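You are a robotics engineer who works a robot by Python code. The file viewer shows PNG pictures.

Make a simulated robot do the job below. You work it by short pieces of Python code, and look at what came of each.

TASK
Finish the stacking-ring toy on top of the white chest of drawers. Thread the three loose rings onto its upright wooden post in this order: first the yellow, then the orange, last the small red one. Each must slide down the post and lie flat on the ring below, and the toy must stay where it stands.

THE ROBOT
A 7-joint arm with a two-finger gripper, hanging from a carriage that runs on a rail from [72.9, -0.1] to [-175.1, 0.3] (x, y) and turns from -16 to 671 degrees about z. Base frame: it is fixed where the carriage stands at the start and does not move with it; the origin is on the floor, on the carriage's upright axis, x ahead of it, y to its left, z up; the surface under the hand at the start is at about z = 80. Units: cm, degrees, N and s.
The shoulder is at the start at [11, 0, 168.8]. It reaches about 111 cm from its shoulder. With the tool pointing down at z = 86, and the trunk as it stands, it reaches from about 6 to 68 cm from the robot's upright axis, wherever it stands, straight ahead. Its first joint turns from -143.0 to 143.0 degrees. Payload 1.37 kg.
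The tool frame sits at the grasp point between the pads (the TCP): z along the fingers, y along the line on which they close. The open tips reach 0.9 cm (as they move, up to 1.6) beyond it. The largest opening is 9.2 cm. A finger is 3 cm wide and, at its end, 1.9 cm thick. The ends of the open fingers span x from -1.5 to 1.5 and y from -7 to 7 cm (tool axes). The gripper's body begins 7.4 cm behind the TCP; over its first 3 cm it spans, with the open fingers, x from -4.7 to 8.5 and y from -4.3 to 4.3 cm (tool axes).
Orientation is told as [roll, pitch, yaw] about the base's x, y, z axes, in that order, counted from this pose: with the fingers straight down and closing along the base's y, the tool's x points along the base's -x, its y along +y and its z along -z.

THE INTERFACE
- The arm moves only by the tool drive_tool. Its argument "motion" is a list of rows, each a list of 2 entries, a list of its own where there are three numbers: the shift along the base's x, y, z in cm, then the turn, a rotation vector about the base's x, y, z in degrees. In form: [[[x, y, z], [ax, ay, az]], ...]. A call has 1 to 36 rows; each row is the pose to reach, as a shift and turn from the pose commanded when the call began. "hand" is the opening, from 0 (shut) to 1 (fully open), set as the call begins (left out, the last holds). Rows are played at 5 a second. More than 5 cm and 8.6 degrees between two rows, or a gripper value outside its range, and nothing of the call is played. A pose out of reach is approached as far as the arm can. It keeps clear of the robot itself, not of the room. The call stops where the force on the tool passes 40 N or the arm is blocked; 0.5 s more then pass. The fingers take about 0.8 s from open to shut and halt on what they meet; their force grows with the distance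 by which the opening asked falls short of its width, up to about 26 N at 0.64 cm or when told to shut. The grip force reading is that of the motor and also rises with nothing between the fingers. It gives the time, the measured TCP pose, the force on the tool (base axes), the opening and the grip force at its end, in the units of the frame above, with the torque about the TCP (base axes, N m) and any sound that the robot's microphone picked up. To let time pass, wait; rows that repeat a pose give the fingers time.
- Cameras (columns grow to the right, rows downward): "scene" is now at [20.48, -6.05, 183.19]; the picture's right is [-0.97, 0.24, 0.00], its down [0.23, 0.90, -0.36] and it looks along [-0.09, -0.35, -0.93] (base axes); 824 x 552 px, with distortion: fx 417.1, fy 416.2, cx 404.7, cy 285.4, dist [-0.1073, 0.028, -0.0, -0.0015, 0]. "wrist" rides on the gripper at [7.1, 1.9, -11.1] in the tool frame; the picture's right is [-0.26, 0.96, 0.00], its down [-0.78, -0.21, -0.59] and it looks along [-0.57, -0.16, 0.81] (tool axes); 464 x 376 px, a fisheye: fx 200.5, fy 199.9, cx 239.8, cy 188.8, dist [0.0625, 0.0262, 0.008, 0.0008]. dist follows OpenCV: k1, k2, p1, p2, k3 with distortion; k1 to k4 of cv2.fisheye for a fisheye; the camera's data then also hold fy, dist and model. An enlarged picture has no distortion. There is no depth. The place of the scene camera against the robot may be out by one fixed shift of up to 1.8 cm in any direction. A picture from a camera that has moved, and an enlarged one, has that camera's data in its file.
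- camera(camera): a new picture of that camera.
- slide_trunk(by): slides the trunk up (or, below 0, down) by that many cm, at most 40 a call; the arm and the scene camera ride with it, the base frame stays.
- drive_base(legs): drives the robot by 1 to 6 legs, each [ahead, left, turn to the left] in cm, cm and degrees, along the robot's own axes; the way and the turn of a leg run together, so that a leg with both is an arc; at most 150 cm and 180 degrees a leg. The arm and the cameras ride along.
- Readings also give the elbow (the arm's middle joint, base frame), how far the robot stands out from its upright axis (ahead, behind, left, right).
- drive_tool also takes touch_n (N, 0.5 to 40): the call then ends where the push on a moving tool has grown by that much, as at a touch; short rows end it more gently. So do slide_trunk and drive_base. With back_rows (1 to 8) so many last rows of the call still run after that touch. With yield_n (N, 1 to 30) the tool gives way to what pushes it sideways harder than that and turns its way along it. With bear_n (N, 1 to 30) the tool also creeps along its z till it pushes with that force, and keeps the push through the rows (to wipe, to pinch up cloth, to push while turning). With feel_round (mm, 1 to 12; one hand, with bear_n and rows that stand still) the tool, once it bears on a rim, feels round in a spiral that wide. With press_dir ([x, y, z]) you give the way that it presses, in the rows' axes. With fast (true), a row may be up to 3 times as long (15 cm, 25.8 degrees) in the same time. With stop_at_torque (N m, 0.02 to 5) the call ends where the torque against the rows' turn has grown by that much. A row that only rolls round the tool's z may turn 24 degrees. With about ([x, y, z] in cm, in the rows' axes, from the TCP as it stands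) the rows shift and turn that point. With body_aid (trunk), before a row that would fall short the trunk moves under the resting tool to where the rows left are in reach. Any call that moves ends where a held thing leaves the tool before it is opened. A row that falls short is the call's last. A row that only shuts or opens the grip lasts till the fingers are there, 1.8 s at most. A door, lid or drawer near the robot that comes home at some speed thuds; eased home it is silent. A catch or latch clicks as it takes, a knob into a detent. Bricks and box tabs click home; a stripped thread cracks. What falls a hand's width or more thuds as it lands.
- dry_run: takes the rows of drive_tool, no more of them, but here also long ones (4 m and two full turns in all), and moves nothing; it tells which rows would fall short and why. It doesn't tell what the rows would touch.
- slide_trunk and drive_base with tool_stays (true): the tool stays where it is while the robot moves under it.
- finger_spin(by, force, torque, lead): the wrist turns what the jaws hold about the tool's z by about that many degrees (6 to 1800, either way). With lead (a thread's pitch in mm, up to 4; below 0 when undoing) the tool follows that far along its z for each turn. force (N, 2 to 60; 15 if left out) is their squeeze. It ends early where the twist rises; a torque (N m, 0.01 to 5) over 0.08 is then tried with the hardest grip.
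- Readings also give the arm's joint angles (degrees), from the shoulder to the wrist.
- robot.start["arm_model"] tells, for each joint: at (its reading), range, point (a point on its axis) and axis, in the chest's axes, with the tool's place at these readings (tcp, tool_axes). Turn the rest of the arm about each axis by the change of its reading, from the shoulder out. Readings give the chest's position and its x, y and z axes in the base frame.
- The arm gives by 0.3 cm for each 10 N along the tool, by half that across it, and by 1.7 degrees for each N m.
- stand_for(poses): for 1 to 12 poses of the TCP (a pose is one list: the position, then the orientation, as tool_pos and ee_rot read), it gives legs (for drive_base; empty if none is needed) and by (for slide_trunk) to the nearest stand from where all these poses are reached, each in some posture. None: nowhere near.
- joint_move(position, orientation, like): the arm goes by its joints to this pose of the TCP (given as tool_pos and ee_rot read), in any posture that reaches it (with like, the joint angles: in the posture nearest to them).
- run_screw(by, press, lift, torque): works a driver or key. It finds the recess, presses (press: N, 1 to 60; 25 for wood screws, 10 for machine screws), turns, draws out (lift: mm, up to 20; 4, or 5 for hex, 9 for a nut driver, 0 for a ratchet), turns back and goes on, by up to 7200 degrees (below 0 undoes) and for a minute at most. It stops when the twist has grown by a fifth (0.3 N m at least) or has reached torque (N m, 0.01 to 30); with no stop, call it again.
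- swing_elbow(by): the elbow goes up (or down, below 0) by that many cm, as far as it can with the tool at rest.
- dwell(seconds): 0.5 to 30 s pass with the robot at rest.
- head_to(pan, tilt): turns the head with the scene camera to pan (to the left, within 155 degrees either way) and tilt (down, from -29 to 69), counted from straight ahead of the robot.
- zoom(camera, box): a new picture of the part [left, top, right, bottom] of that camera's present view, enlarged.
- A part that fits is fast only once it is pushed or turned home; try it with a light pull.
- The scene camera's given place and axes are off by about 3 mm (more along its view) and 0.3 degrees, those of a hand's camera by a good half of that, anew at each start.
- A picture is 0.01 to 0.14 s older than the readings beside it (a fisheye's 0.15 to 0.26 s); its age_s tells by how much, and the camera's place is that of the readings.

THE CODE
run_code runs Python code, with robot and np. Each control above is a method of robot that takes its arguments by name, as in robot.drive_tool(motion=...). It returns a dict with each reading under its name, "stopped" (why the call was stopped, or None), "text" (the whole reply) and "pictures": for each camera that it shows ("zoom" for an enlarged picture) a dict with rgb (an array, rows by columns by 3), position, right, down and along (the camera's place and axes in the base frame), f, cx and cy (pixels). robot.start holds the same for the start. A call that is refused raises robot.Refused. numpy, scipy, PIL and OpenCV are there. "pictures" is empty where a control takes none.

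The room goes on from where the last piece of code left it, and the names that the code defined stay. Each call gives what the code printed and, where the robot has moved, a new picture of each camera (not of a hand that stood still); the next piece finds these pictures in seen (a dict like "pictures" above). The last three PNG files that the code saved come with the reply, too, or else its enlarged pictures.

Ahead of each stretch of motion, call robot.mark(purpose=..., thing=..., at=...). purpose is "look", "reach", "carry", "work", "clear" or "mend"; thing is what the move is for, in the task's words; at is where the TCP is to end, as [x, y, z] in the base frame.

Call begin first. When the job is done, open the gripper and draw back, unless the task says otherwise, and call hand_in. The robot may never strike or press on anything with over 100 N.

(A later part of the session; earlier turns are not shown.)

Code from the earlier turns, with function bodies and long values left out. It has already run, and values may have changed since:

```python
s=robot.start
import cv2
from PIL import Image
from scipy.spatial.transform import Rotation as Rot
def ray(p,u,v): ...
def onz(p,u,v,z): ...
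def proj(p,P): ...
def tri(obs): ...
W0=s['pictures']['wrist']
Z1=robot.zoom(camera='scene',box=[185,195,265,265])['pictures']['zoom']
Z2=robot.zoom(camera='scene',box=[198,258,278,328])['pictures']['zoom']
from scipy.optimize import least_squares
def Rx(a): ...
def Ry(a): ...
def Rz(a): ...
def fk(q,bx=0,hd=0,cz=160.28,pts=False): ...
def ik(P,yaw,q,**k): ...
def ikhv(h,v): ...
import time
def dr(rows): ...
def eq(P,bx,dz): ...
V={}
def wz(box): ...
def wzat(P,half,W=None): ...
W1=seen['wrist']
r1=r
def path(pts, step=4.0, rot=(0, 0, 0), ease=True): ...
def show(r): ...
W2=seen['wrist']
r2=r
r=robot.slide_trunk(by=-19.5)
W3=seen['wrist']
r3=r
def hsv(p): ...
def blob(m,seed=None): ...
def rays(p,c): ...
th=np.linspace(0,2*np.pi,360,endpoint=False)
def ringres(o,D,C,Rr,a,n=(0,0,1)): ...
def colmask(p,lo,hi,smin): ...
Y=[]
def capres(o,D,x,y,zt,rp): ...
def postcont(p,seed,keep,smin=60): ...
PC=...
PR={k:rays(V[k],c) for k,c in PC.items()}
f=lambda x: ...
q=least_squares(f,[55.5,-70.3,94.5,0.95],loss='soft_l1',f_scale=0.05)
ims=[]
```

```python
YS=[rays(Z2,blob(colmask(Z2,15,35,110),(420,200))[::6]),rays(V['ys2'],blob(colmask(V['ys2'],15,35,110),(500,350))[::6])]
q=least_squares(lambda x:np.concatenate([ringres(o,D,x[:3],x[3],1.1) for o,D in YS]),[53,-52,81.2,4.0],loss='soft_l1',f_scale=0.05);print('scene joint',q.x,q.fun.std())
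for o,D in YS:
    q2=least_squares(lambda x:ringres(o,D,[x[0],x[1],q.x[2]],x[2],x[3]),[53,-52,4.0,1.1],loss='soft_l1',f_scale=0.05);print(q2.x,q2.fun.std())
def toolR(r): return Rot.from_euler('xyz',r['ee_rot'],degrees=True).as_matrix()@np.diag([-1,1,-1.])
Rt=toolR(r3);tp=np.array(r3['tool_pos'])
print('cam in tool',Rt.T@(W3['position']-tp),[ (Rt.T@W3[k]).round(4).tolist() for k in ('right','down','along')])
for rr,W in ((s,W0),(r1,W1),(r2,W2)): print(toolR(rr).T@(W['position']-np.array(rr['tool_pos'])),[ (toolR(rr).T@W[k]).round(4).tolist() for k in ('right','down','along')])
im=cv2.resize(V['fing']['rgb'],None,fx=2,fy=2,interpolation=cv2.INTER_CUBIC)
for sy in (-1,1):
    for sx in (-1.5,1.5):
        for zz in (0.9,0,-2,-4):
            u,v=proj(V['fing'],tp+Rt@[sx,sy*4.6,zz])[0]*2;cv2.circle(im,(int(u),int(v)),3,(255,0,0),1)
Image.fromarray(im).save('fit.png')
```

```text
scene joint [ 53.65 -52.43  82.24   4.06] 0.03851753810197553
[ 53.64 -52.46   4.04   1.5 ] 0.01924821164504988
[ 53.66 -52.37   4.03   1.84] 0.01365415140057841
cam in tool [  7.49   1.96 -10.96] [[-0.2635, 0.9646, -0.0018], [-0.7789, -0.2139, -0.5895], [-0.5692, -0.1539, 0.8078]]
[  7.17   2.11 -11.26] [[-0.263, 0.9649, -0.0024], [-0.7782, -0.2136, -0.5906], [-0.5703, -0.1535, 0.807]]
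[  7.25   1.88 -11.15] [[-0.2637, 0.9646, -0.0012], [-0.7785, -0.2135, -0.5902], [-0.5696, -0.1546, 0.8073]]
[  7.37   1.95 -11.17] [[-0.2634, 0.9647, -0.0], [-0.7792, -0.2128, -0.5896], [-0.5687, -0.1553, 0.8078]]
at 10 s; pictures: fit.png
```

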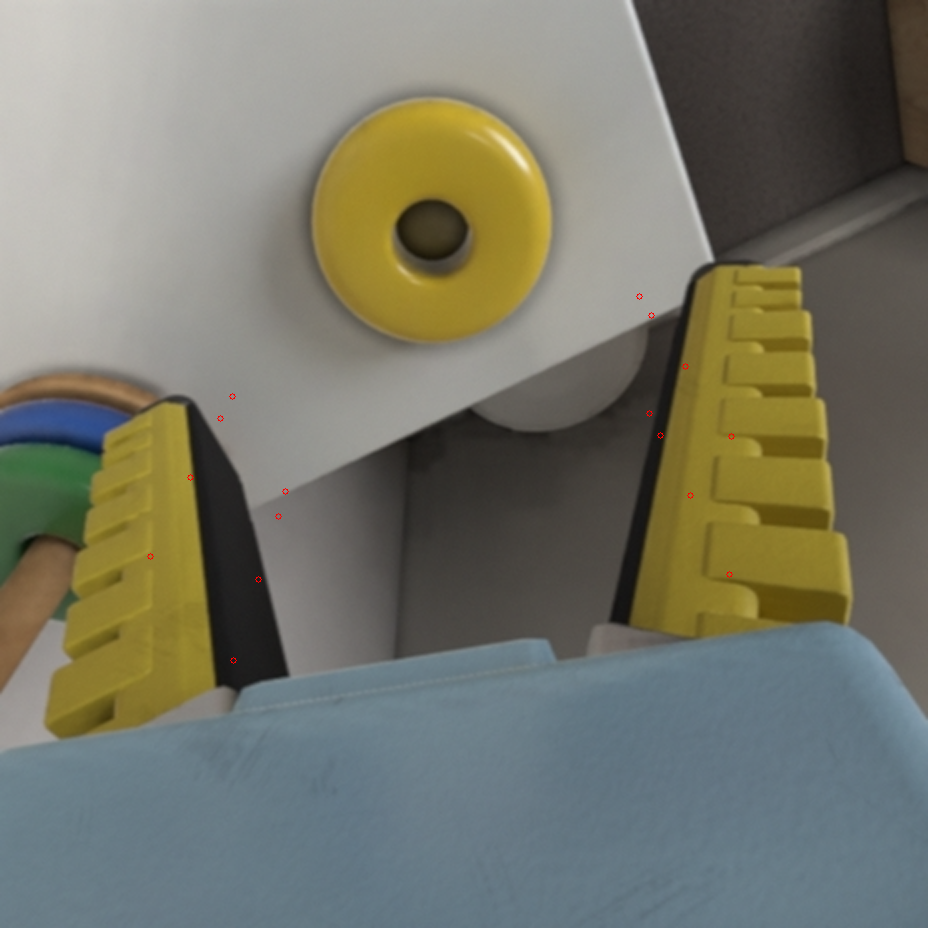

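```python
robot.mark(purpose='reach',thing='yellow ring',at=[52.97,-51.44,81.4])
r=robot.drive_tool(motion=path([[-0.58,0.06,-5],[-0.58,0.06,-8.2]],3),hand=1);show(r)
r=robot.drive_tool(motion=[[[0,0,-0.42*k],[0,0,0]] for k in range(1,6)],touch_n=3);show(r)
V['y4']=wz([150,110,340,280])
V['ys4']=robot.zoom(camera='scene',box=[275,220,375,300])['pictures']['zoom']
```

```text
{'t': 11.4, 'stopped': None, 'tool_pos': [52.9, -51.51, 83.5], 'ee_rot': [-0.1, 0.0, -14.7], 'contact_force': [-0.4, -0.9, 0.5], 'ft_torque': [0.02, 0.02, 0.02], 'grip_width': 9.16, 'grip_force': 0.1, 'joint angles': [43.7, 5.2, 30.4, 22.6, 60.9, -35.3, -43.4], 'chest position': [37.4, -0.11, 140.78]}
{'t': 12.7, 'stopped': None, 'tool_pos': [52.89, -51.32, 81.25], 'ee_rot': [0.0, 0.0, -14.7], 'contact_force': [-0.2, 0.1, -0.2], 'ft_torque': [0.04, 0.03, -0.01], 'grip_width': 9.16, 'grip_force': 0.1, 'joint angles': [41.6, 4.8, 29.8, 21.6, 59.0, -34.2, -44.7], 'chest position': [37.39, -0.1, 140.78]}
at 13 s; pictures: scene, wrist, 048_zoom.png, 049_zoom.png
```

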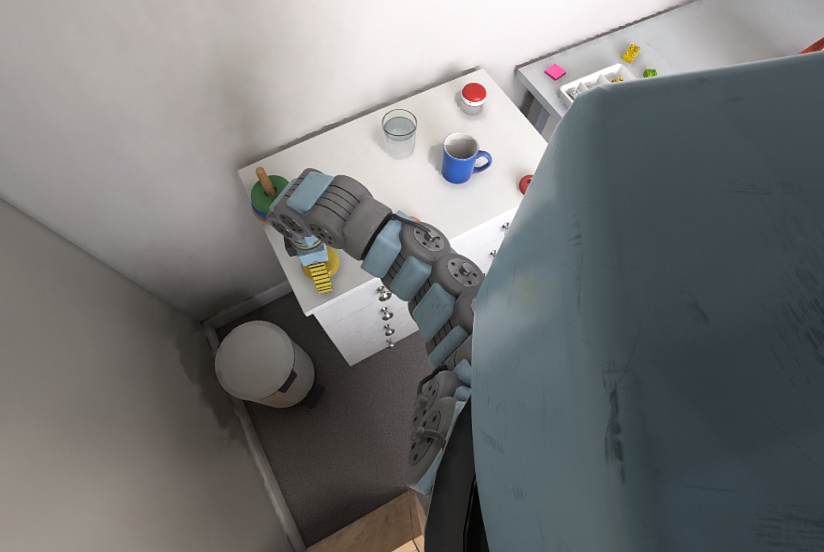

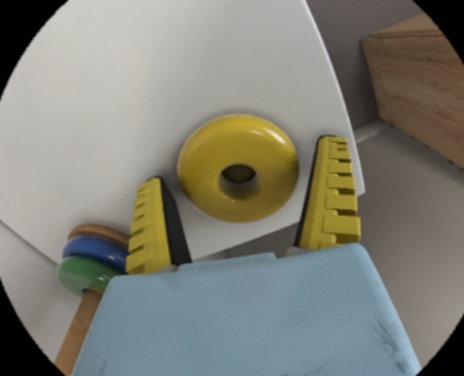

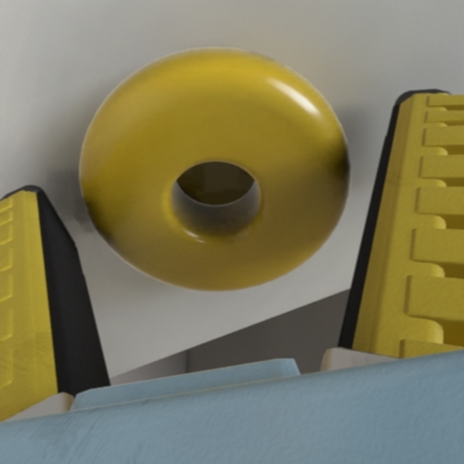

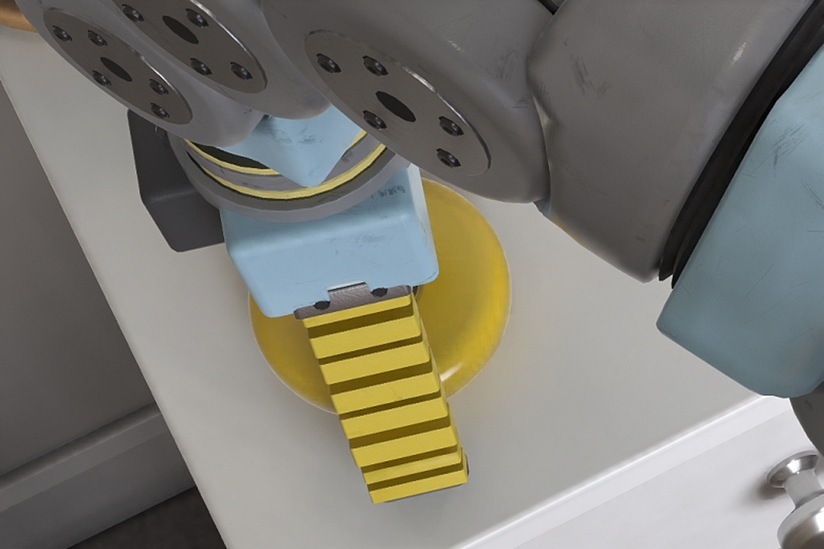

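```python
W4=seen['wrist'];r4=r
def ycont(p,sd,lo=15,hi=35,smin=110): return blob(colmask(p,lo,hi,smin),sd)[::6]
Y.append(rays(V['y4'],ycont(V['y4'],(215,100))))
q=least_squares(lambda x:np.concatenate([ringres(o,D,x[:3],x[3],x[4]) for o,D in Y[1:]]),[53,-51.3,81.2,4.0,1.1],loss='soft_l1',f_scale=0.05);print('joint',q.x,q.fun.std())
o,D=Y[2];print(o)
for RR in (4.0,4.1,4.2):
    q=least_squares(lambda x:ringres(o,D,x[:3],RR,x[3]),[53,-51.3,81.2,1.1],loss='soft_l1',f_scale=0.05);print(RR,q.x,q.fun.std().round(3))
for rr,W in ((r1,W1),(r2,W2),(r3,W3),(r4,W4)):
    p,R=fk(rr['joint angles'],37.4,-14.88,rr['chest position'][2]);p[1]-=0.08
    print(p,Rot.from_matrix(R).as_euler('xyz',degrees=True),rr['tool_pos'],W['position']-p)
V['toys4']=robot.zoom(camera='scene',box=[235,160,305,225])['pictures']['zoom']
```

```text
joint [ 53.11 -51.63  80.15   4.31   1.38] 0.02530506084571174
[ 46.44 -47.68  92.46]
4.0 [ 52.6  -51.33  81.1    1.18] 0.027
4.1 [ 52.76 -51.42  80.82   1.21] 0.028
4.2 [ 52.91 -51.51  80.53   1.24] 0.029
[ 19.59 -60.61 119.13] [ -0.04   0.1  -14.86] [19.66, -60.55, 119.18] [-6.46  3.74 11.2 ]
[ 53.55 -51.68 111.24] [ -0.21   0.01 -14.93] [53.57, -51.49, 111.14] [-6.58  3.99 11.08]
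[ 53.53 -51.69  91.65] [ -0.02  -0.22 -14.98] [53.79, -51.59, 91.78] [-6.48  3.91 11.09]
[ 52.93 -51.44  81.28] [  0.13  -0.07 -14.93] [52.89, -51.32, 81.25] [-6.49  3.76 11.18]
at 13 s; pictures: 051_zoom.png
```

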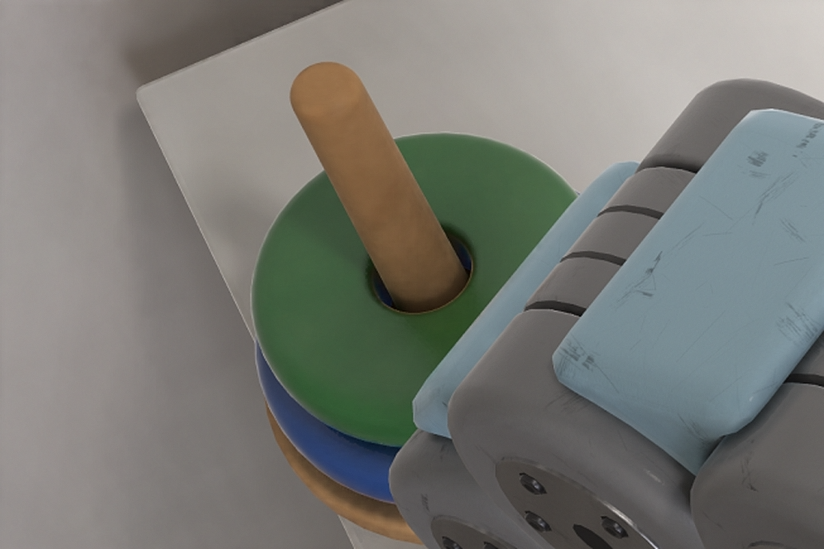

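```python
robot.mark(purpose='reach',thing='yellow ring',at=[52.95,-51.48,80.8])
r=robot.drive_tool(motion=[[[0,-0.02,-0.27],[0,0,0]],[[0,-0.04,-0.52],[0,0,0]]],touch_n=2.5);show(r)
if r['stopped'] is None:
    r=robot.drive_tool(motion=[[[0,0,0],[0,0,0]]],hand=0);show(r)
V['y5']=wz([150,110,340,280])
```

```text
{'t': 13.9, 'stopped': "stopped in row 2: the force on the tool changed by as much as was asked; the commanded pose now lies on the row's line, as far along as the tool got", 'tool_pos': [53.01, -51.53, 80.93], 'ee_rot': [-0.1, 0.0, -14.7], 'contact_force': [0.3, 0.1, -0.3], 'ft_torque': [0.04, 0.01, 0.02], 'grip_width': 9.16, 'grip_force': 0.0, 'joint angles': [41.0, 4.8, 29.7, 21.3, 58.5, -34.0, -45.1], 'chest position': [37.4, -0.11, 140.78]}
at 14 s; pictures: scene, wrist, 053_zoom.png
```

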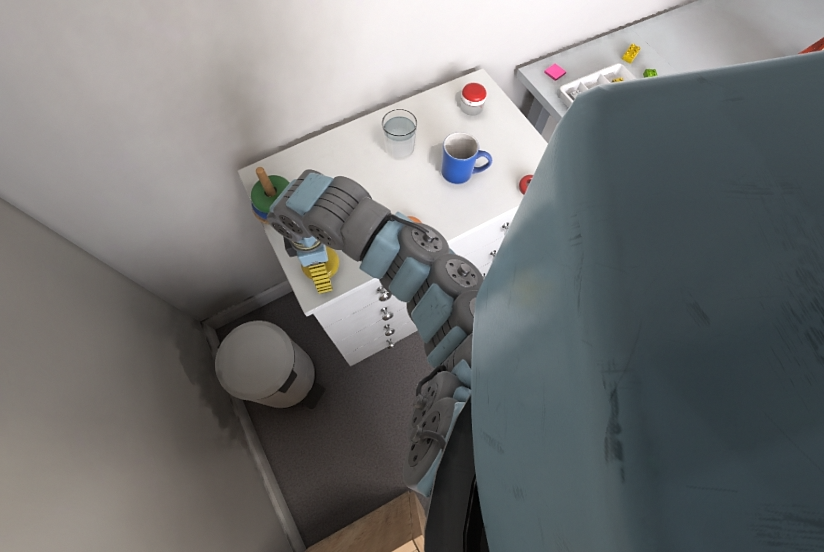

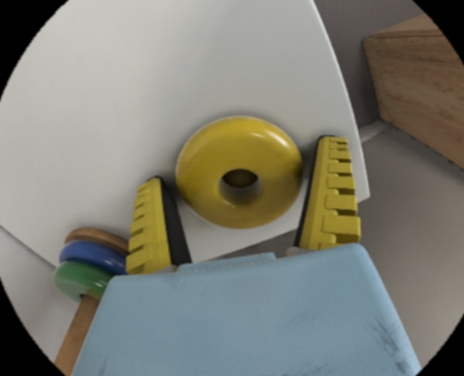

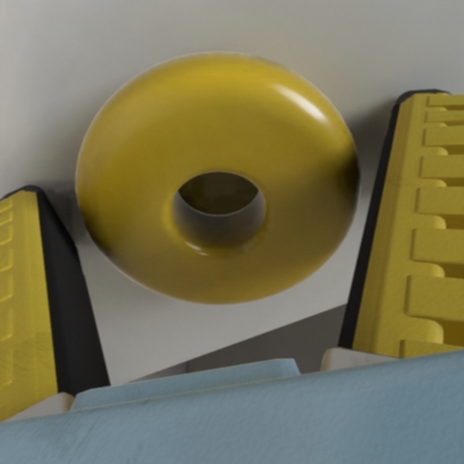

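```python
print(seen['wrist']['position'])
r=robot.drive_tool(motion=[[[0,0,0.25],[0,0,0]]]*4,hand=0);show(r)
V['y6']=wz([150,110,340,280])
def inhand(p,sd,RR,lo=15,hi=35,smin=110,tilt=False,a=1.15):
    o,D=rays(p,ycont(p,sd,lo,hi,smin));c0=o+13.5*ray(p,*proj(p,o+p['along'])[0])[1]
    if tilt: q=least_squares(lambda x:ringres(o,D,x[:3],RR,a,(x[3],x[4],1)),np.r_[c0,0,0],loss='cauchy',f_scale=0.03)
    else: q=least_squares(lambda x:ringres(o,D,x[:3],RR,a),c0,loss='cauchy',f_scale=0.03)
    print('ring',q.x.round(3).tolist(),'rel cam',q.x[:3]-o,'res',np.median(abs(q.fun)).round(3));return q.x
for k in ('y4','y5','y6'):
    inhand(V[k],(215,100),4.08);inhand(V[k],(215,100),4.08,tilt=True)
```

```text
[ 46.49 -47.65  92.08]
{'t': 14.9, 'stopped': None, 'tool_pos': [52.93, -51.53, 81.42], 'ee_rot': [0.0, 0.1, -14.9], 'contact_force': [0.4, 1.4, 2.6], 'ft_torque': [0.03, 0.01, -0.04], 'grip_width': 7.96, 'grip_force': 21.8, 'joint angles': [41.5, 4.8, 29.8, 21.5, 58.8, -34.2, -44.8], 'chest position': [37.41, -0.12, 140.78]}
ring [52.724, -51.391, 80.903] rel cam [  6.28  -3.71 -11.56] res 0.015
ring [52.726, -51.39, 80.902, 0.001, 0.004] rel cam [  6.29  -3.71 -11.56] res 0.015
ring [52.75, -51.236, 81.213] rel cam [  6.26  -3.59 -10.87] res 0.015
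ring [52.743, -51.23, 81.239, 0.009, 0.0] rel cam [  6.25  -3.58 -10.84] res 0.014
ring [52.762, -51.293, 81.461] rel cam [  6.28  -3.64 -11.05] res 1.041
ring [52.751, -51.275, 81.512, 0.017, 0.011] rel cam [  6.27  -3.62 -11.  ] res 1.001
at 15 s; pictures: scene, wrist, 056_zoom.png
```

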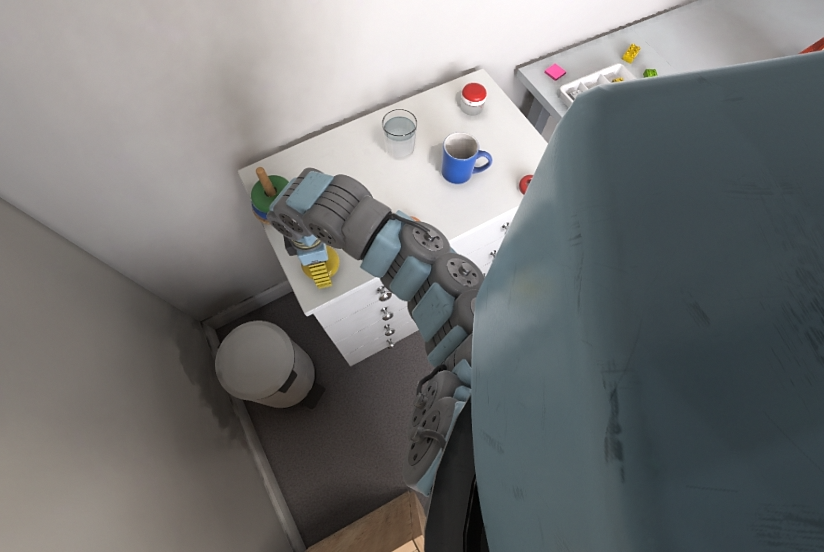

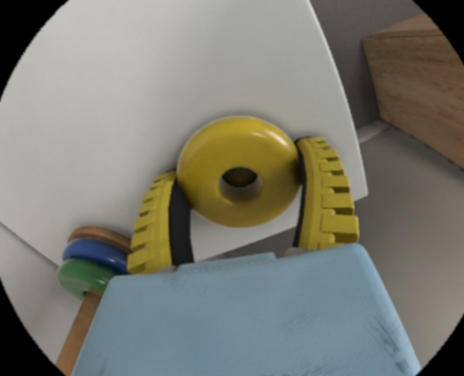

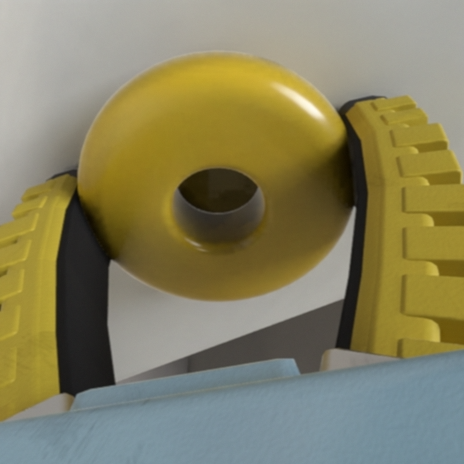

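```python
V['toy6']=wz([45,215,150,376])
cur=np.array([52.95,-51.47,81.3])
pts=np.array([(52.95,-51.5,85),(53.1,-52.3,88.5),(53.4,-54.3,91.8),(54,-58,95),(54.6,-62,97.2),(55.2,-67,97.5),(55.6,-70.3,97),(55.65,-70.9,96.0)])-cur
rows=path(pts,3.5);print(len(rows));dr(rows)
```

```text
11
every row is in reach
at 15 s; pictures: scene, wrist, 058_zoom.png
```

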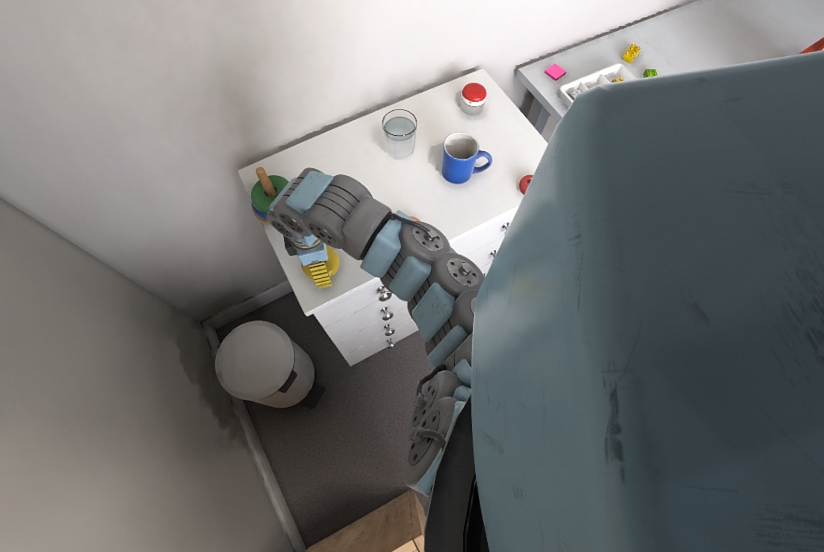

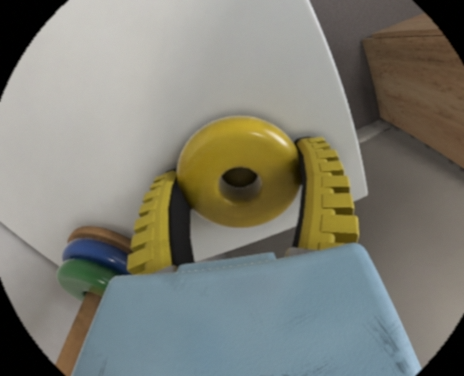

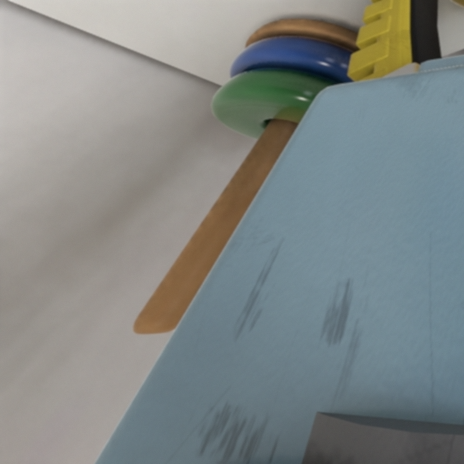

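```python
def cylres(o,D,x,y,zt,rp,b=0.4):
    # distance of each ray to a cylinder with its top edge rounded by b
    t0=((np.array([x,y])-o[:2])@D[:,:2].T)/(D[:,:2]**2).sum(1)
    tt=t0[:,None]+np.linspace(-4,4,321)[None];X=o+tt[...,None]*D[:,None]
    dr_=np.hypot(X[...,0]-x,X[...,1]-y)-(rp-b);dz=X[...,2]-(zt-b)
    return (np.hypot(np.maximum(dr_,0),np.maximum(dz,0))+np.minimum(np.maximum(dr_,dz),0)-b).min(1)
PC['toy6']=postcont(V['toy6'],(200,260),lambda u,v:(v>135)and(u<292-(v-120)*0.585),70);PR['toy6']=rays(V['toy6'],PC['toy6'])
import itertools
for ks in (['toy1','toy2','toy3','toy6'],['toy1','toy3','toy6'],['toy3','toy6'],['toy1','toy6']):
  for b in (0.4,0.6):
    q=least_squares(lambda x:np.concatenate([cylres(*PR[k],*x,b) for k in ks]),[55.5,-70.7,93.5,0.95],loss='soft_l1',f_scale=0.1);print(ks,b,q.x,[float(cylres(*PR[k],*q.x,b).std().round(3)) for k in ks])
# scene camera, shifted so that the yellow ring's first place agrees
sh=np.array([52.85,-51.42,81.05])-np.array([53.65,-52.43,82.24]);print(sh)
print(tri([(Z1,250,132),(V['toys4'],326,94)])[0]+sh)
```

```text
['toy1', 'toy2', 'toy3', 'toy6'] 0.4 [ 55.47 -70.76  93.6    0.94] [0.039, 0.18, 0.068, 0.063]
['toy1', 'toy2', 'toy3', 'toy6'] 0.6 [ 55.47 -70.76  93.68   0.94] [0.036, 0.179, 0.068, 0.044]
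['toy1', 'toy3', 'toy6'] 0.4 [ 55.43 -70.75  93.61   0.93] [0.038, 0.048, 0.067]
['toy1', 'toy3', 'toy6'] 0.6 [ 55.43 -70.75  93.69   0.93] [0.035, 0.047, 0.049]
['toy3', 'toy6'] 0.4 [ 55.25 -70.27  93.72   0.9 ] [0.034, 0.026]
['toy3', 'toy6'] 0.6 [ 55.29 -70.39  93.75   0.9 ] [0.032, 0.024]
['toy1', 'toy6'] 0.4 [ 55.49 -70.77  93.68   0.95] [0.051, 0.036]
['toy1', 'toy6'] 0.6 [ 55.5  -70.78  93.73   0.95] [0.042, 0.028]
[-0.8   1.01 -1.19]
[ 55.5  -70.5   92.76]
at 15 s; pictures: none, as the robot has not moved
```

```python
robot.mark(purpose='carry',thing='yellow ring',at=[55.6,-70.75,86.9])
pts=np.array([(52.95,-51.5,85),(53.1,-52.3,88.5),(53.4,-54.3,91.8),(54,-58,95.3),(54.6,-62,97.5),(55.2,-67,97.7),(55.55,-70.2,97.1),(55.6,-70.75,95.7)])-cur
r=robot.drive_tool(motion=path(pts,3.0));show(r)
time.sleep(0.4)
V['y7']=wz([150,110,340,280]);V['h7']=wz([205,148,275,218])
V['s7']=robot.zoom(camera='scene',box=[215,130,335,240])['pictures']['zoom']
```

```text
{'t': 18.0, 'stopped': None, 'tool_pos': [55.55, -70.75, 95.61], 'ee_rot': [0.0, 0.0, -14.9], 'contact_force': [0.0, -0.6, -0.7], 'ft_torque': [0.06, 0.02, -0.01], 'grip_width': 7.96, 'grip_force': 22.4, 'joint angles': [40.1, 24.7, 19.5, 4.8, 10.0, -32.3, -76.8], 'chest position': [37.39, -0.09, 140.76]}
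at 18 s; pictures: scene, wrist, 062_zoom.png, 063_zoom.png, 064_zoom.png
```

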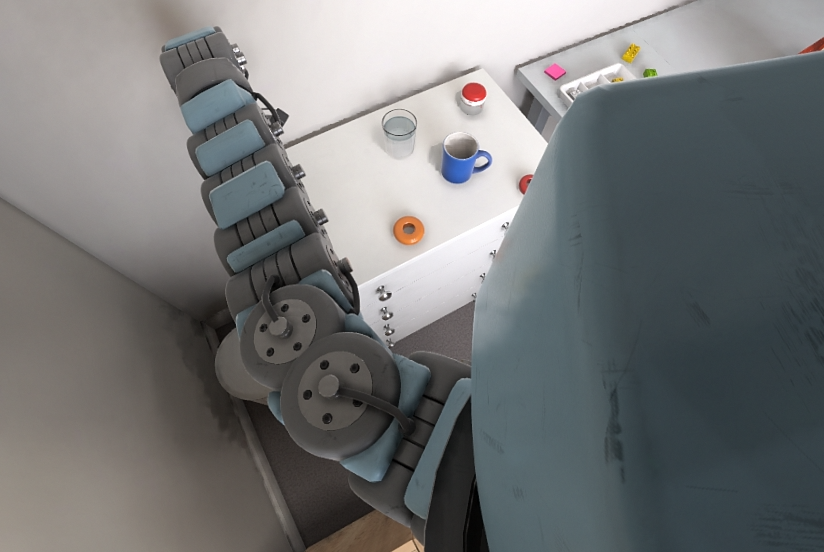

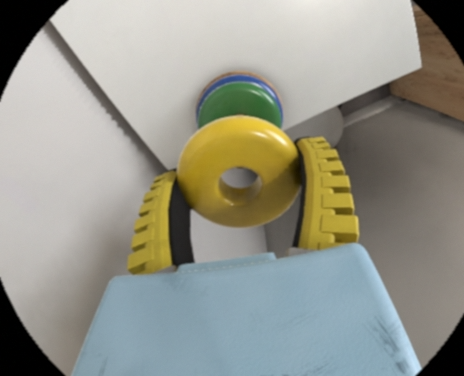

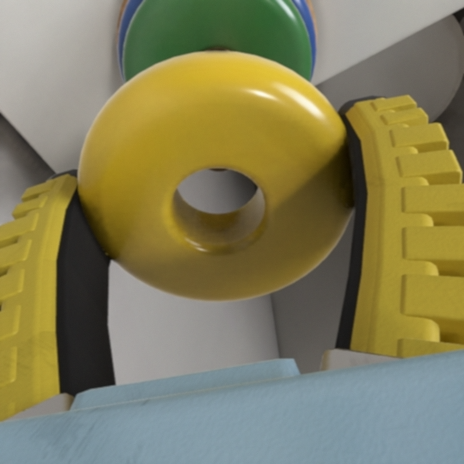

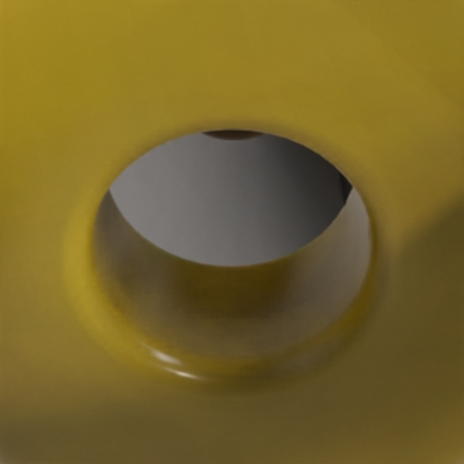

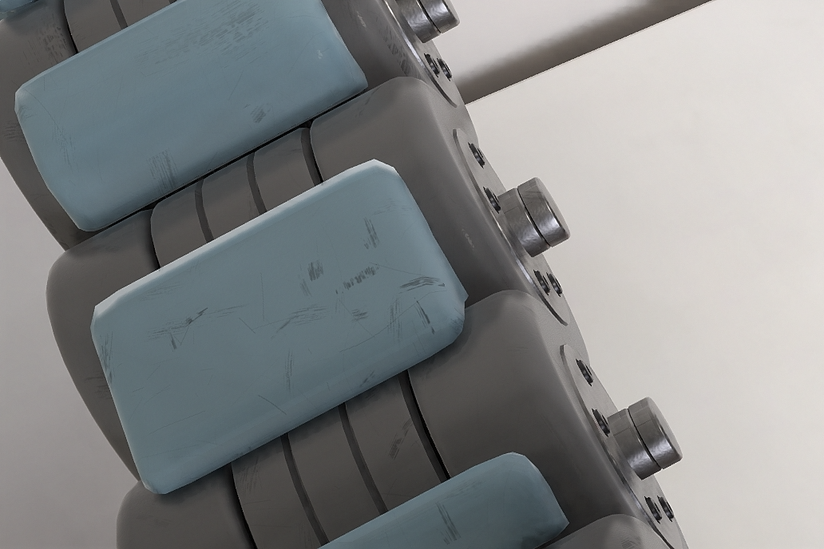

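```python
c=inhand(V['y7'],(215,100),4.08);inhand(V['y7'],(215,100),4.08,tilt=True)
o,D=rays(V['h7'],[(204,133),(218,138),(233,140),(248,138),(263,134)])
print('res',cylres(o,D,55.42,-70.6,93.7,0.93,0.6))
q=least_squares(lambda x:cylres(o,D,x[0],x[1],93.7,0.93,0.6),[55.42,-70.6],diff_step=1e-4);print('post from tip',q.x)
V['toy7']=wz([185,60,295,150]);V['os7']=robot.zoom(camera='scene',box=[370,200,450,260])['pictures']['zoom']
dr([[[0,0,-k],[0,0,0]] for k in range(1,11)])
```

```text
ring [55.454, -70.597, 95.516] rel cam [  6.28  -3.62 -11.06] res 0.999
ring [55.449, -70.592, 95.534, 0.005, -0.001] rel cam [  6.28  -3.61 -11.05] res 0.992
res [-0.3  -0.3  -0.3  -0.3  -0.27]
post from tip [ 55.12 -70.4 ]
every row is in reach
at 18 s; pictures: scene, wrist, 066_zoom.png, 067_zoom.png
```

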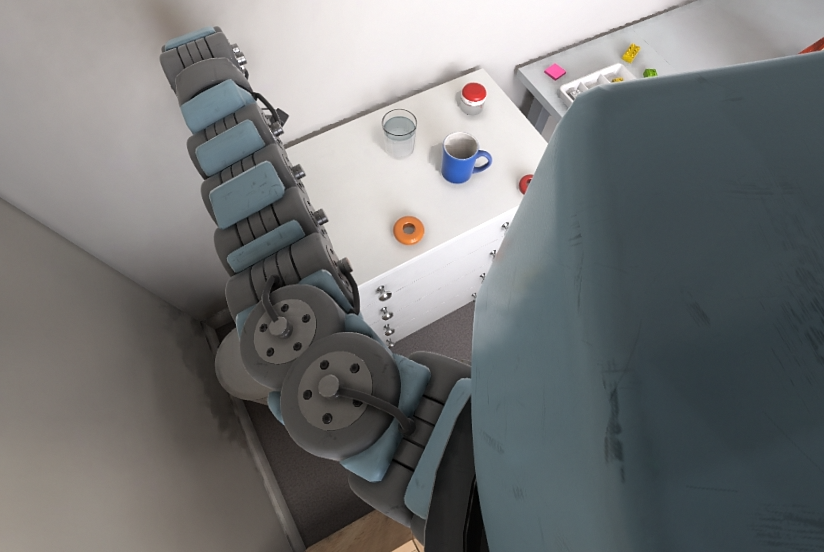

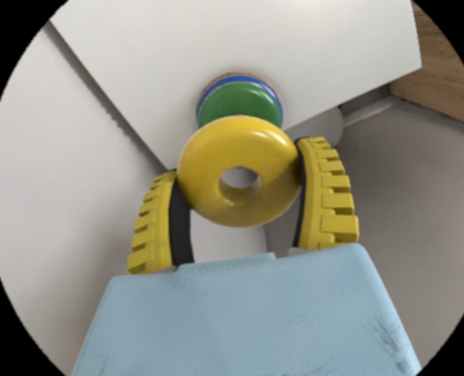

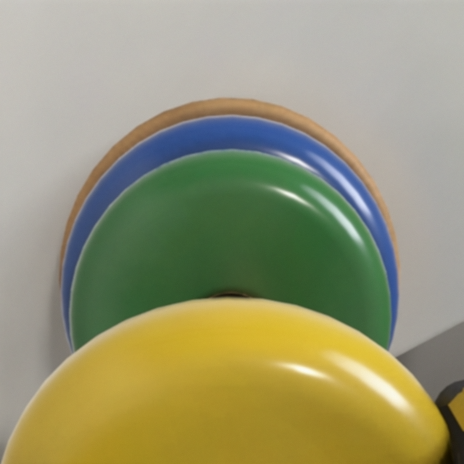

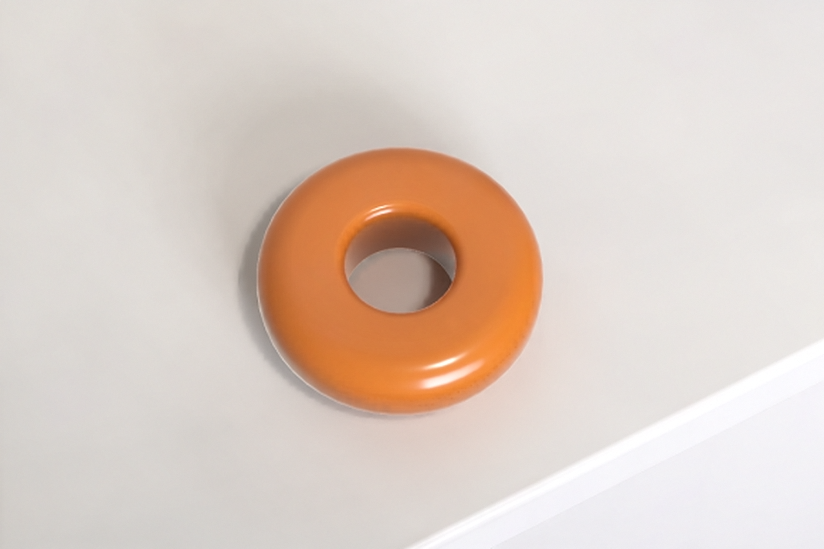

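```python
def inl(o,D,res,t): k=np.abs(res)<t;return o,D[k]
GR={};BL={}
for k,sd in [('toy1',(220,180)),('toy2',(240,190)),('toy3',(230,150)),('toy6',(250,100)),('toy7',(230,230))]:
    H=hsv(V[k]);m=(H[...,0]>45)&(H[...,0]<80)&(H[...,1]>50)
    c=blob(m,sd);hull=cv2.convexHull(c.astype(np.float32));c=np.array([a for a in c if cv2.pointPolygonTest(hull,(float(a[0]),float(a[1])),True)<1.2])[::5]
    o,D=rays(V[k],c);GR[k]=(o,D)
q=least_squares(lambda x:np.concatenate([ringres(o,D,x[:3],x[3],1.1) for o,D in GR.values()]),[55.4,-70.6,84.5,4.7],loss='cauchy',f_scale=0.08);print('green',q.x);g0=q.x
GR={k:inl(o,D,ringres(o,D,g0[:3],g0[3],1.1),0.3) for k,(o,D) in GR.items()}
PR['toy7']=rays(V['h7'],[(204,133),(211,136),(218,138),(226,139.5),(233,140),(240,139.5),(248,138),(256,136.3),(263,134)]*2)
ks=list(GR)
def bund(x):
    out=[x[9:12]/0.17,x[12:27]/0.07,x[27:42]/0.07,[(x[4]-0.6)/0.2]]
    for i,k in enumerate(ks):
        Rm=Rot.from_rotvec(np.radians(x[9:12]+x[27+3*i:30+3*i])).as_matrix();t=x[12+3*i:15+3*i]
        o,D=PR[k];D=D[::3] if k!='toy7' else D;out.append(cylres(o+t,D@Rm.T,*x[:5])/0.06)
        o,D=GR[k];out.append(np.arctan(ringres(o+t,D[::2]@Rm.T,x[5:8],x[8],1.1)/0.08))
    return np.concatenate(out)
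q=least_squares(bund,np.r_[55.4,-70.6,93.7,0.93,0.6,g0,np.zeros(33)],max_nfev=25)
print('post',q.x[:5],'green',q.x[5:9],'camrot',q.x[9:12]);print(q.x[12:27].reshape(-1,3));print(q.x[27:].reshape(-1,3))
o=V['y7']['position'];Rm=Rot.from_rotvec(np.radians(q.x[9:12]+q.x[39:42])).as_matrix()
rc=o+q.x[24:27]+Rm@np.array([6.28,-3.62,-11.06]);print('ring',rc,'post-ring',q.x[:3]-rc)
print('hole dia',np.linalg.norm(onz(V['h7'],109,188,95.5)-onz(V['h7'],353,186,95.5)))
```

```text
green [ 55.52 -70.65  84.57   4.79]
post [ 55.34 -70.51  93.49   0.95   0.63] green [ 55.37 -70.5   84.42   4.73] camrot [ 0.31  0.13 -0.08]
[[ 0.04  0.03 -0.05]
 [-0.09 -0.09 -0.  ]
 [ 0.03  0.06 -0.01]
 [-0.05  0.05 -0.1 ]
 [ 0.08 -0.04  0.17]]
[[ 0.02  0.    0.03]
 [-0.04  0.03 -0.05]
 [ 0.02  0.    0.02]
 [ 0.05  0.01 -0.01]
 [ 0.   -0.02  0.  ]]
ring [ 55.5  -70.59  95.66] post-ring [-0.16  0.07 -2.17]
hole dia 2.4527898650173805
at 18 s; pictures: none, as the robot has not moved
```

```python
r=robot.drive_tool(motion=[[[-0.14,0.07,-0.3],[0,0,0]]]+[[[-0.2,0.1,-zz],[0,0,0]] for zz in (0.65,1.0,1.4,1.8,2.2,2.6,3.0)],touch_n=3);show(r)
time.sleep(0.4)
V['y8']=wz([150,110,340,280]);V['h8']=wz([205,148,275,218])
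```

```text
{'t': 20.0, 'stopped': None, 'tool_pos': [55.37, -70.75, 92.62], 'ee_rot': [0.0, 0.1, -14.9], 'contact_force': [-0.6, 0.7, 0.0], 'ft_torque': [-0.01, 0.01, 0.01], 'grip_width': 7.96, 'grip_force': 22.0, 'joint angles': [42.2, 24.6, 18.0, 3.7, 9.4, -30.4, -76.7], 'chest position': [37.39, -0.1, 140.76]}
at 20 s; pictures: scene, wrist, 071_zoom.png, 072_zoom.png
```

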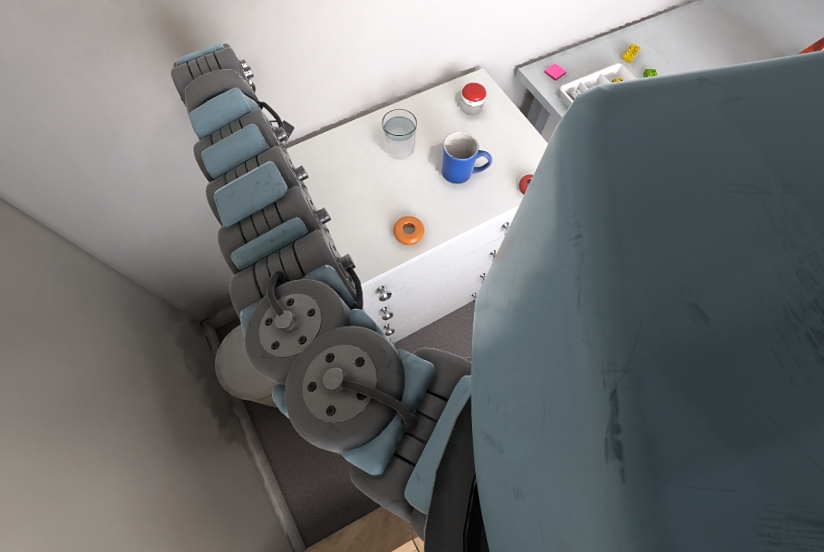

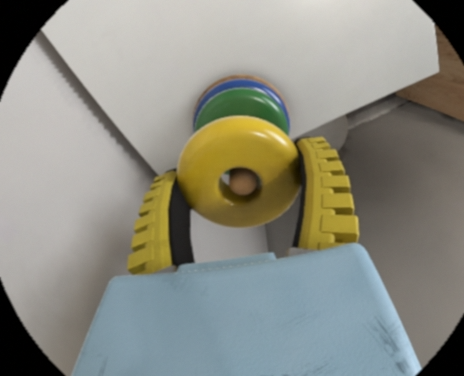

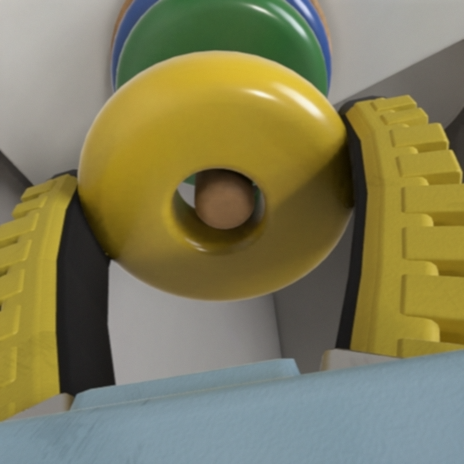

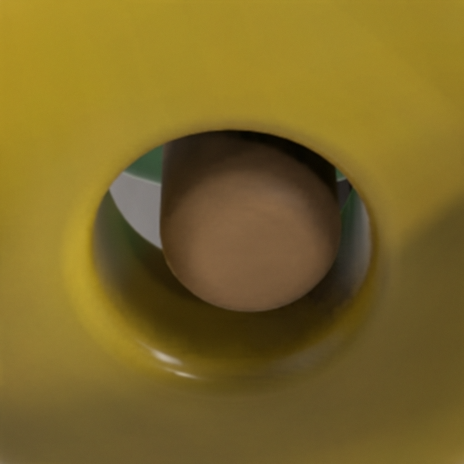

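```python
o,D=rays(V['h8'],[(163,160),(161,200),(161,240),(175,277),(205,302),(250,312),(295,300),(325,274),(341,235),(339,200)])
for zt in (93.3,93.5,93.7):
    q=least_squares(lambda x:cylres(o,D,x[0],x[1],zt,x[2],0.6),[55.42,-70.6,0.95],diff_step=1e-4);print('post',zt,q.x,q.x[:2]-o[:2],q.fun.std().round(3))
r=robot.drive_tool(motion=[[[0.05,0.13,-zz],[0,0,0]] for zz in list(np.arange(0.5,5.1,0.5))+[5.3,5.55,5.8,6.0,6.2,6.4,6.6]],touch_n=2.5);show(r)
time.sleep(0.4)
V['y9']=wz([130,70,360,300])
```

```text
post 93.3 [ 55.39 -70.32   0.92] [ 6.48 -3.54] 0.007
post 93.5 [ 55.27 -70.25   0.9 ] [ 6.36 -3.47] 0.007
post 93.7 [ 55.15 -70.19   0.89] [ 6.24 -3.41] 0.006
{'t': 23.3, 'stopped': "stopped in row 14: the force on the tool changed by as much as was asked; the commanded pose now lies on the row's line, as far along as the tool got", 'tool_pos': [55.47, -70.56, 86.96], 'ee_rot': [0.0, 0.0, -14.8], 'contact_force': [0.2, -0.5, 0.3], 'ft_torque': [0.02, -0.03, -0.02], 'grip_width': 7.96, 'grip_force': 22.4, 'joint angles': [51.6, 24.8, 11.4, 1.2, 6.0, -26.7, -74.5], 'chest position': [37.4, -0.11, 140.75]}
at 23 s; pictures: scene, wrist, 075_zoom.png
```

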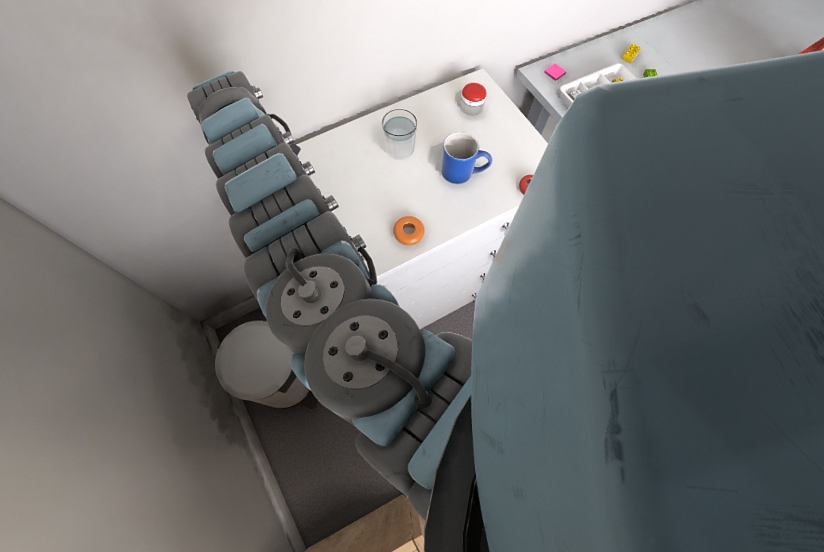

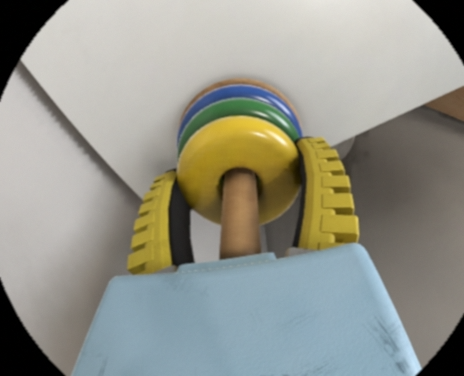

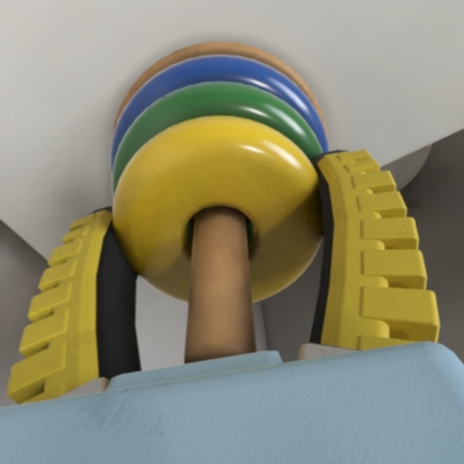

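```python
def flat(p,sd,zz,lo,hi,smin=110,R0=3.4):
    o,D=rays(p,ycont(p,sd,lo,hi,smin));c=o+D.mean(0)*(zz-o[2])/D.mean(0)[2]
    q=least_squares(lambda x:ringres(o,D,[x[0],x[1],zz],x[2],1.1),[c[0],c[1],R0],loss='cauchy',f_scale=0.05);return q.x
print('orange wrist',flat(V['or1'],(220,190),81.0,3,20),'scene',flat(V['os7'],(400,180),82.2,3,20)+[-0.8,1.01,0])
r9=r;print(fk(r['joint angles'],37.4,-14.88,140.76)[0],seen['wrist']['position'])
cur=np.array([55.45,-70.55,86.9])
pts=np.array([(55.45,-70.55,93),(54.9,-70.1,95.3),(53,-68.5,96.5),(47,-63,96.3),(40,-56.4,93.8),(34,-50.8,90.7),(32.3,-49.1,88.5)])-cur
rows=path(pts,4.0);d=robot.dry_run(motion=rows)['text'];print(d)
robot.mark(purpose='clear',thing='yellow ring',at=[55.45,-70.55,87.0])
r=robot.drive_tool(motion=[[[0,0,0.05],[0,0,0]],[[0,0,0.1],[0,0,0]]],hand=1);show(r)
if d.startswith('every') and r['grip_width']>8.9:
    robot.mark(purpose='reach',thing='orange ring',at=[32.3,-49.1,81.4])
    r=robot.drive_tool(motion=rows);show(r)
    time.sleep(0.4)
    V['o10']=wz([180,75,300,195]);V['s10']=robot.zoom(camera='scene',box=[230,155,315,230])['pictures']['zoom']
```

```text
orange wrist [ 32.28 -49.14   3.46] scene [ 32.39 -48.81   3.44]
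[ 55.41 -70.73  87.03] [ 49.01 -66.7   98.02]
every row is in reach
{'t': 24.3, 'stopped': None, 'tool_pos': [55.44, -70.44, 87.12], 'ee_rot': [0.0, 0.0, -14.9], 'contact_force': [-0.3, -0.2, 0.5], 'ft_torque': [0.01, 0.0, 0.02], 'grip_width': 9.21, 'grip_force': 0.2, 'joint angles': [50.8, 24.7, 12.0, 1.2, 6.4, -26.8, -74.9], 'chest position': [37.4, -0.11, 140.76]}
{'t': 28.1, 'stopped': None, 'tool_pos': [32.43, -49.07, 88.58], 'ee_rot': [-0.2, 0.1, -14.9], 'contact_force': [-1.1, -0.8, -0.8], 'ft_torque': [0.02, 0.01, -0.01], 'grip_width': 9.21, 'grip_force': 0.1, 'joint angles': [74.0, 6.6, 30.5, 24.9, 64.4, -38.0, -64.6], 'chest position': [37.42, -0.14, 140.78]}
at 28 s; pictures: scene, wrist, 080_zoom.png, 081_zoom.png
```

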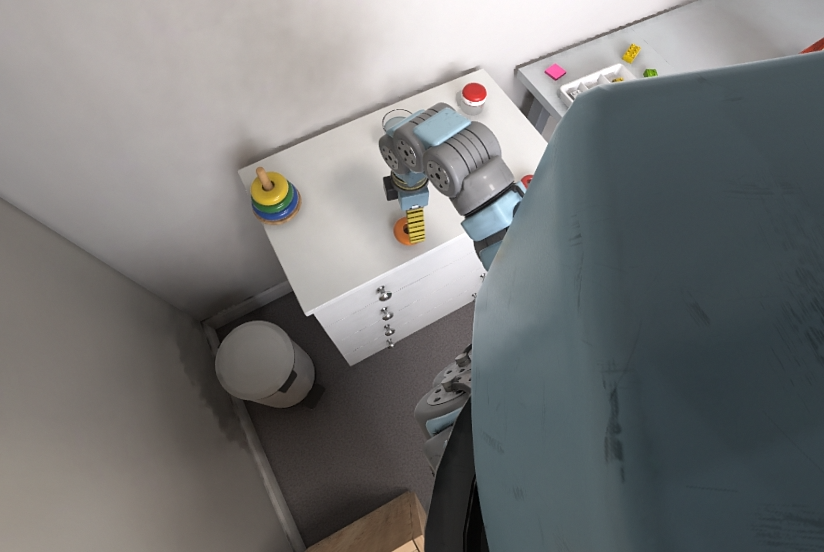

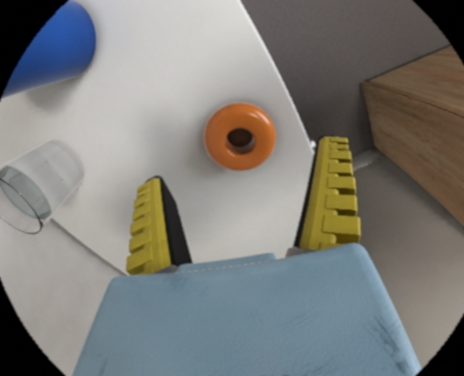

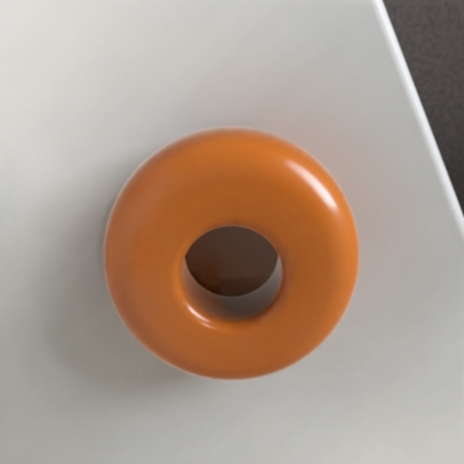

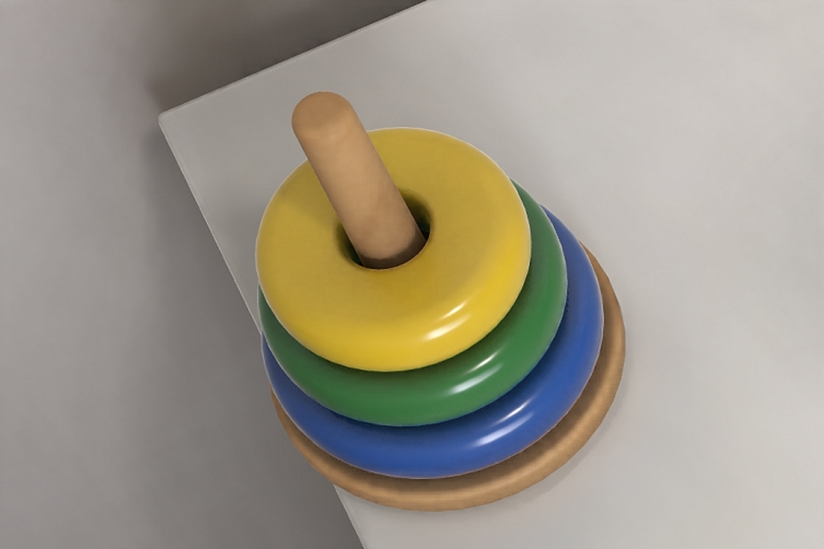

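```python
print('post tip scene before/after',onz(V['toys4'],326,94,94),onz(V['s10'],323,120,94))
x=flat(V['o10'],(230,170),81.05,3,20);o=V['o10']['position'];print(x,o)
sft=np.array([x[0]-o[0]-6.4,x[1]-o[1]+3.72,81.5-88.56]);print(sft)
assert np.abs(sft[:2]).max()<0.8
robot.mark(purpose='reach',thing='orange ring',at=[float(32.35+sft[0]),float(-49.08+sft[1]),81.5])
r=robot.drive_tool(motion=path([[sft[0],sft[1],-4],sft],2.2));show(r)
r=robot.drive_tool(motion=[[[0,0,0],[0,0,0]]],hand=0);show(r)
time.sleep(0.4)
V['o11']=wz([150,110,340,280])
inhand(V['o11'],(215,120),x[2],3,18,a=1.1);inhand(V['o11'],(215,120),x[2],3,18,tilt=True,a=1.1);Ro=x[2]
```

```text
post tip scene before/after [ 56.28 -71.36  94.  ] [ 56.29 -71.39  94.  ]
[ 32.4  -48.97   3.51] [ 25.96 -45.22  99.69]
[ 0.04 -0.03 -7.06]
{'t': 29.6, 'stopped': None, 'tool_pos': [32.34, -49.15, 81.68], 'ee_rot': [0.1, 0.0, -14.9], 'contact_force': [0.0, 0.7, -0.9], 'ft_torque': [-0.02, 0.02, 0.04], 'grip_width': 9.21, 'grip_force': 0.0, 'joint angles': [66.8, 4.9, 29.5, 21.8, 58.4, -34.5, -69.2], 'chest position': [37.4, -0.11, 140.78]}
{'t': 30.6, 'stopped': None, 'tool_pos': [32.29, -49.2, 81.69], 'ee_rot': [0.2, 0.0, -15.0], 'contact_force': [-1.2, -0.1, 0.3], 'ft_torque': [-0.01, -0.03, 0.0], 'grip_width': 6.56, 'grip_force': 24.9, 'joint angles': [66.6, 5.0, 29.5, 21.7, 58.4, -34.5, -69.4], 'chest position': [37.4, -0.11, 140.78]}
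ring [32.279, -49.112, 81.056] rel cam [  6.45  -3.69 -11.61] res 0.022
ring [32.268, -49.09, 81.105, 0.023, 0.02] rel cam [  6.44  -3.67 -11.57] res 0.019
at 31 s; pictures: scene, wrist, 085_zoom.png
```

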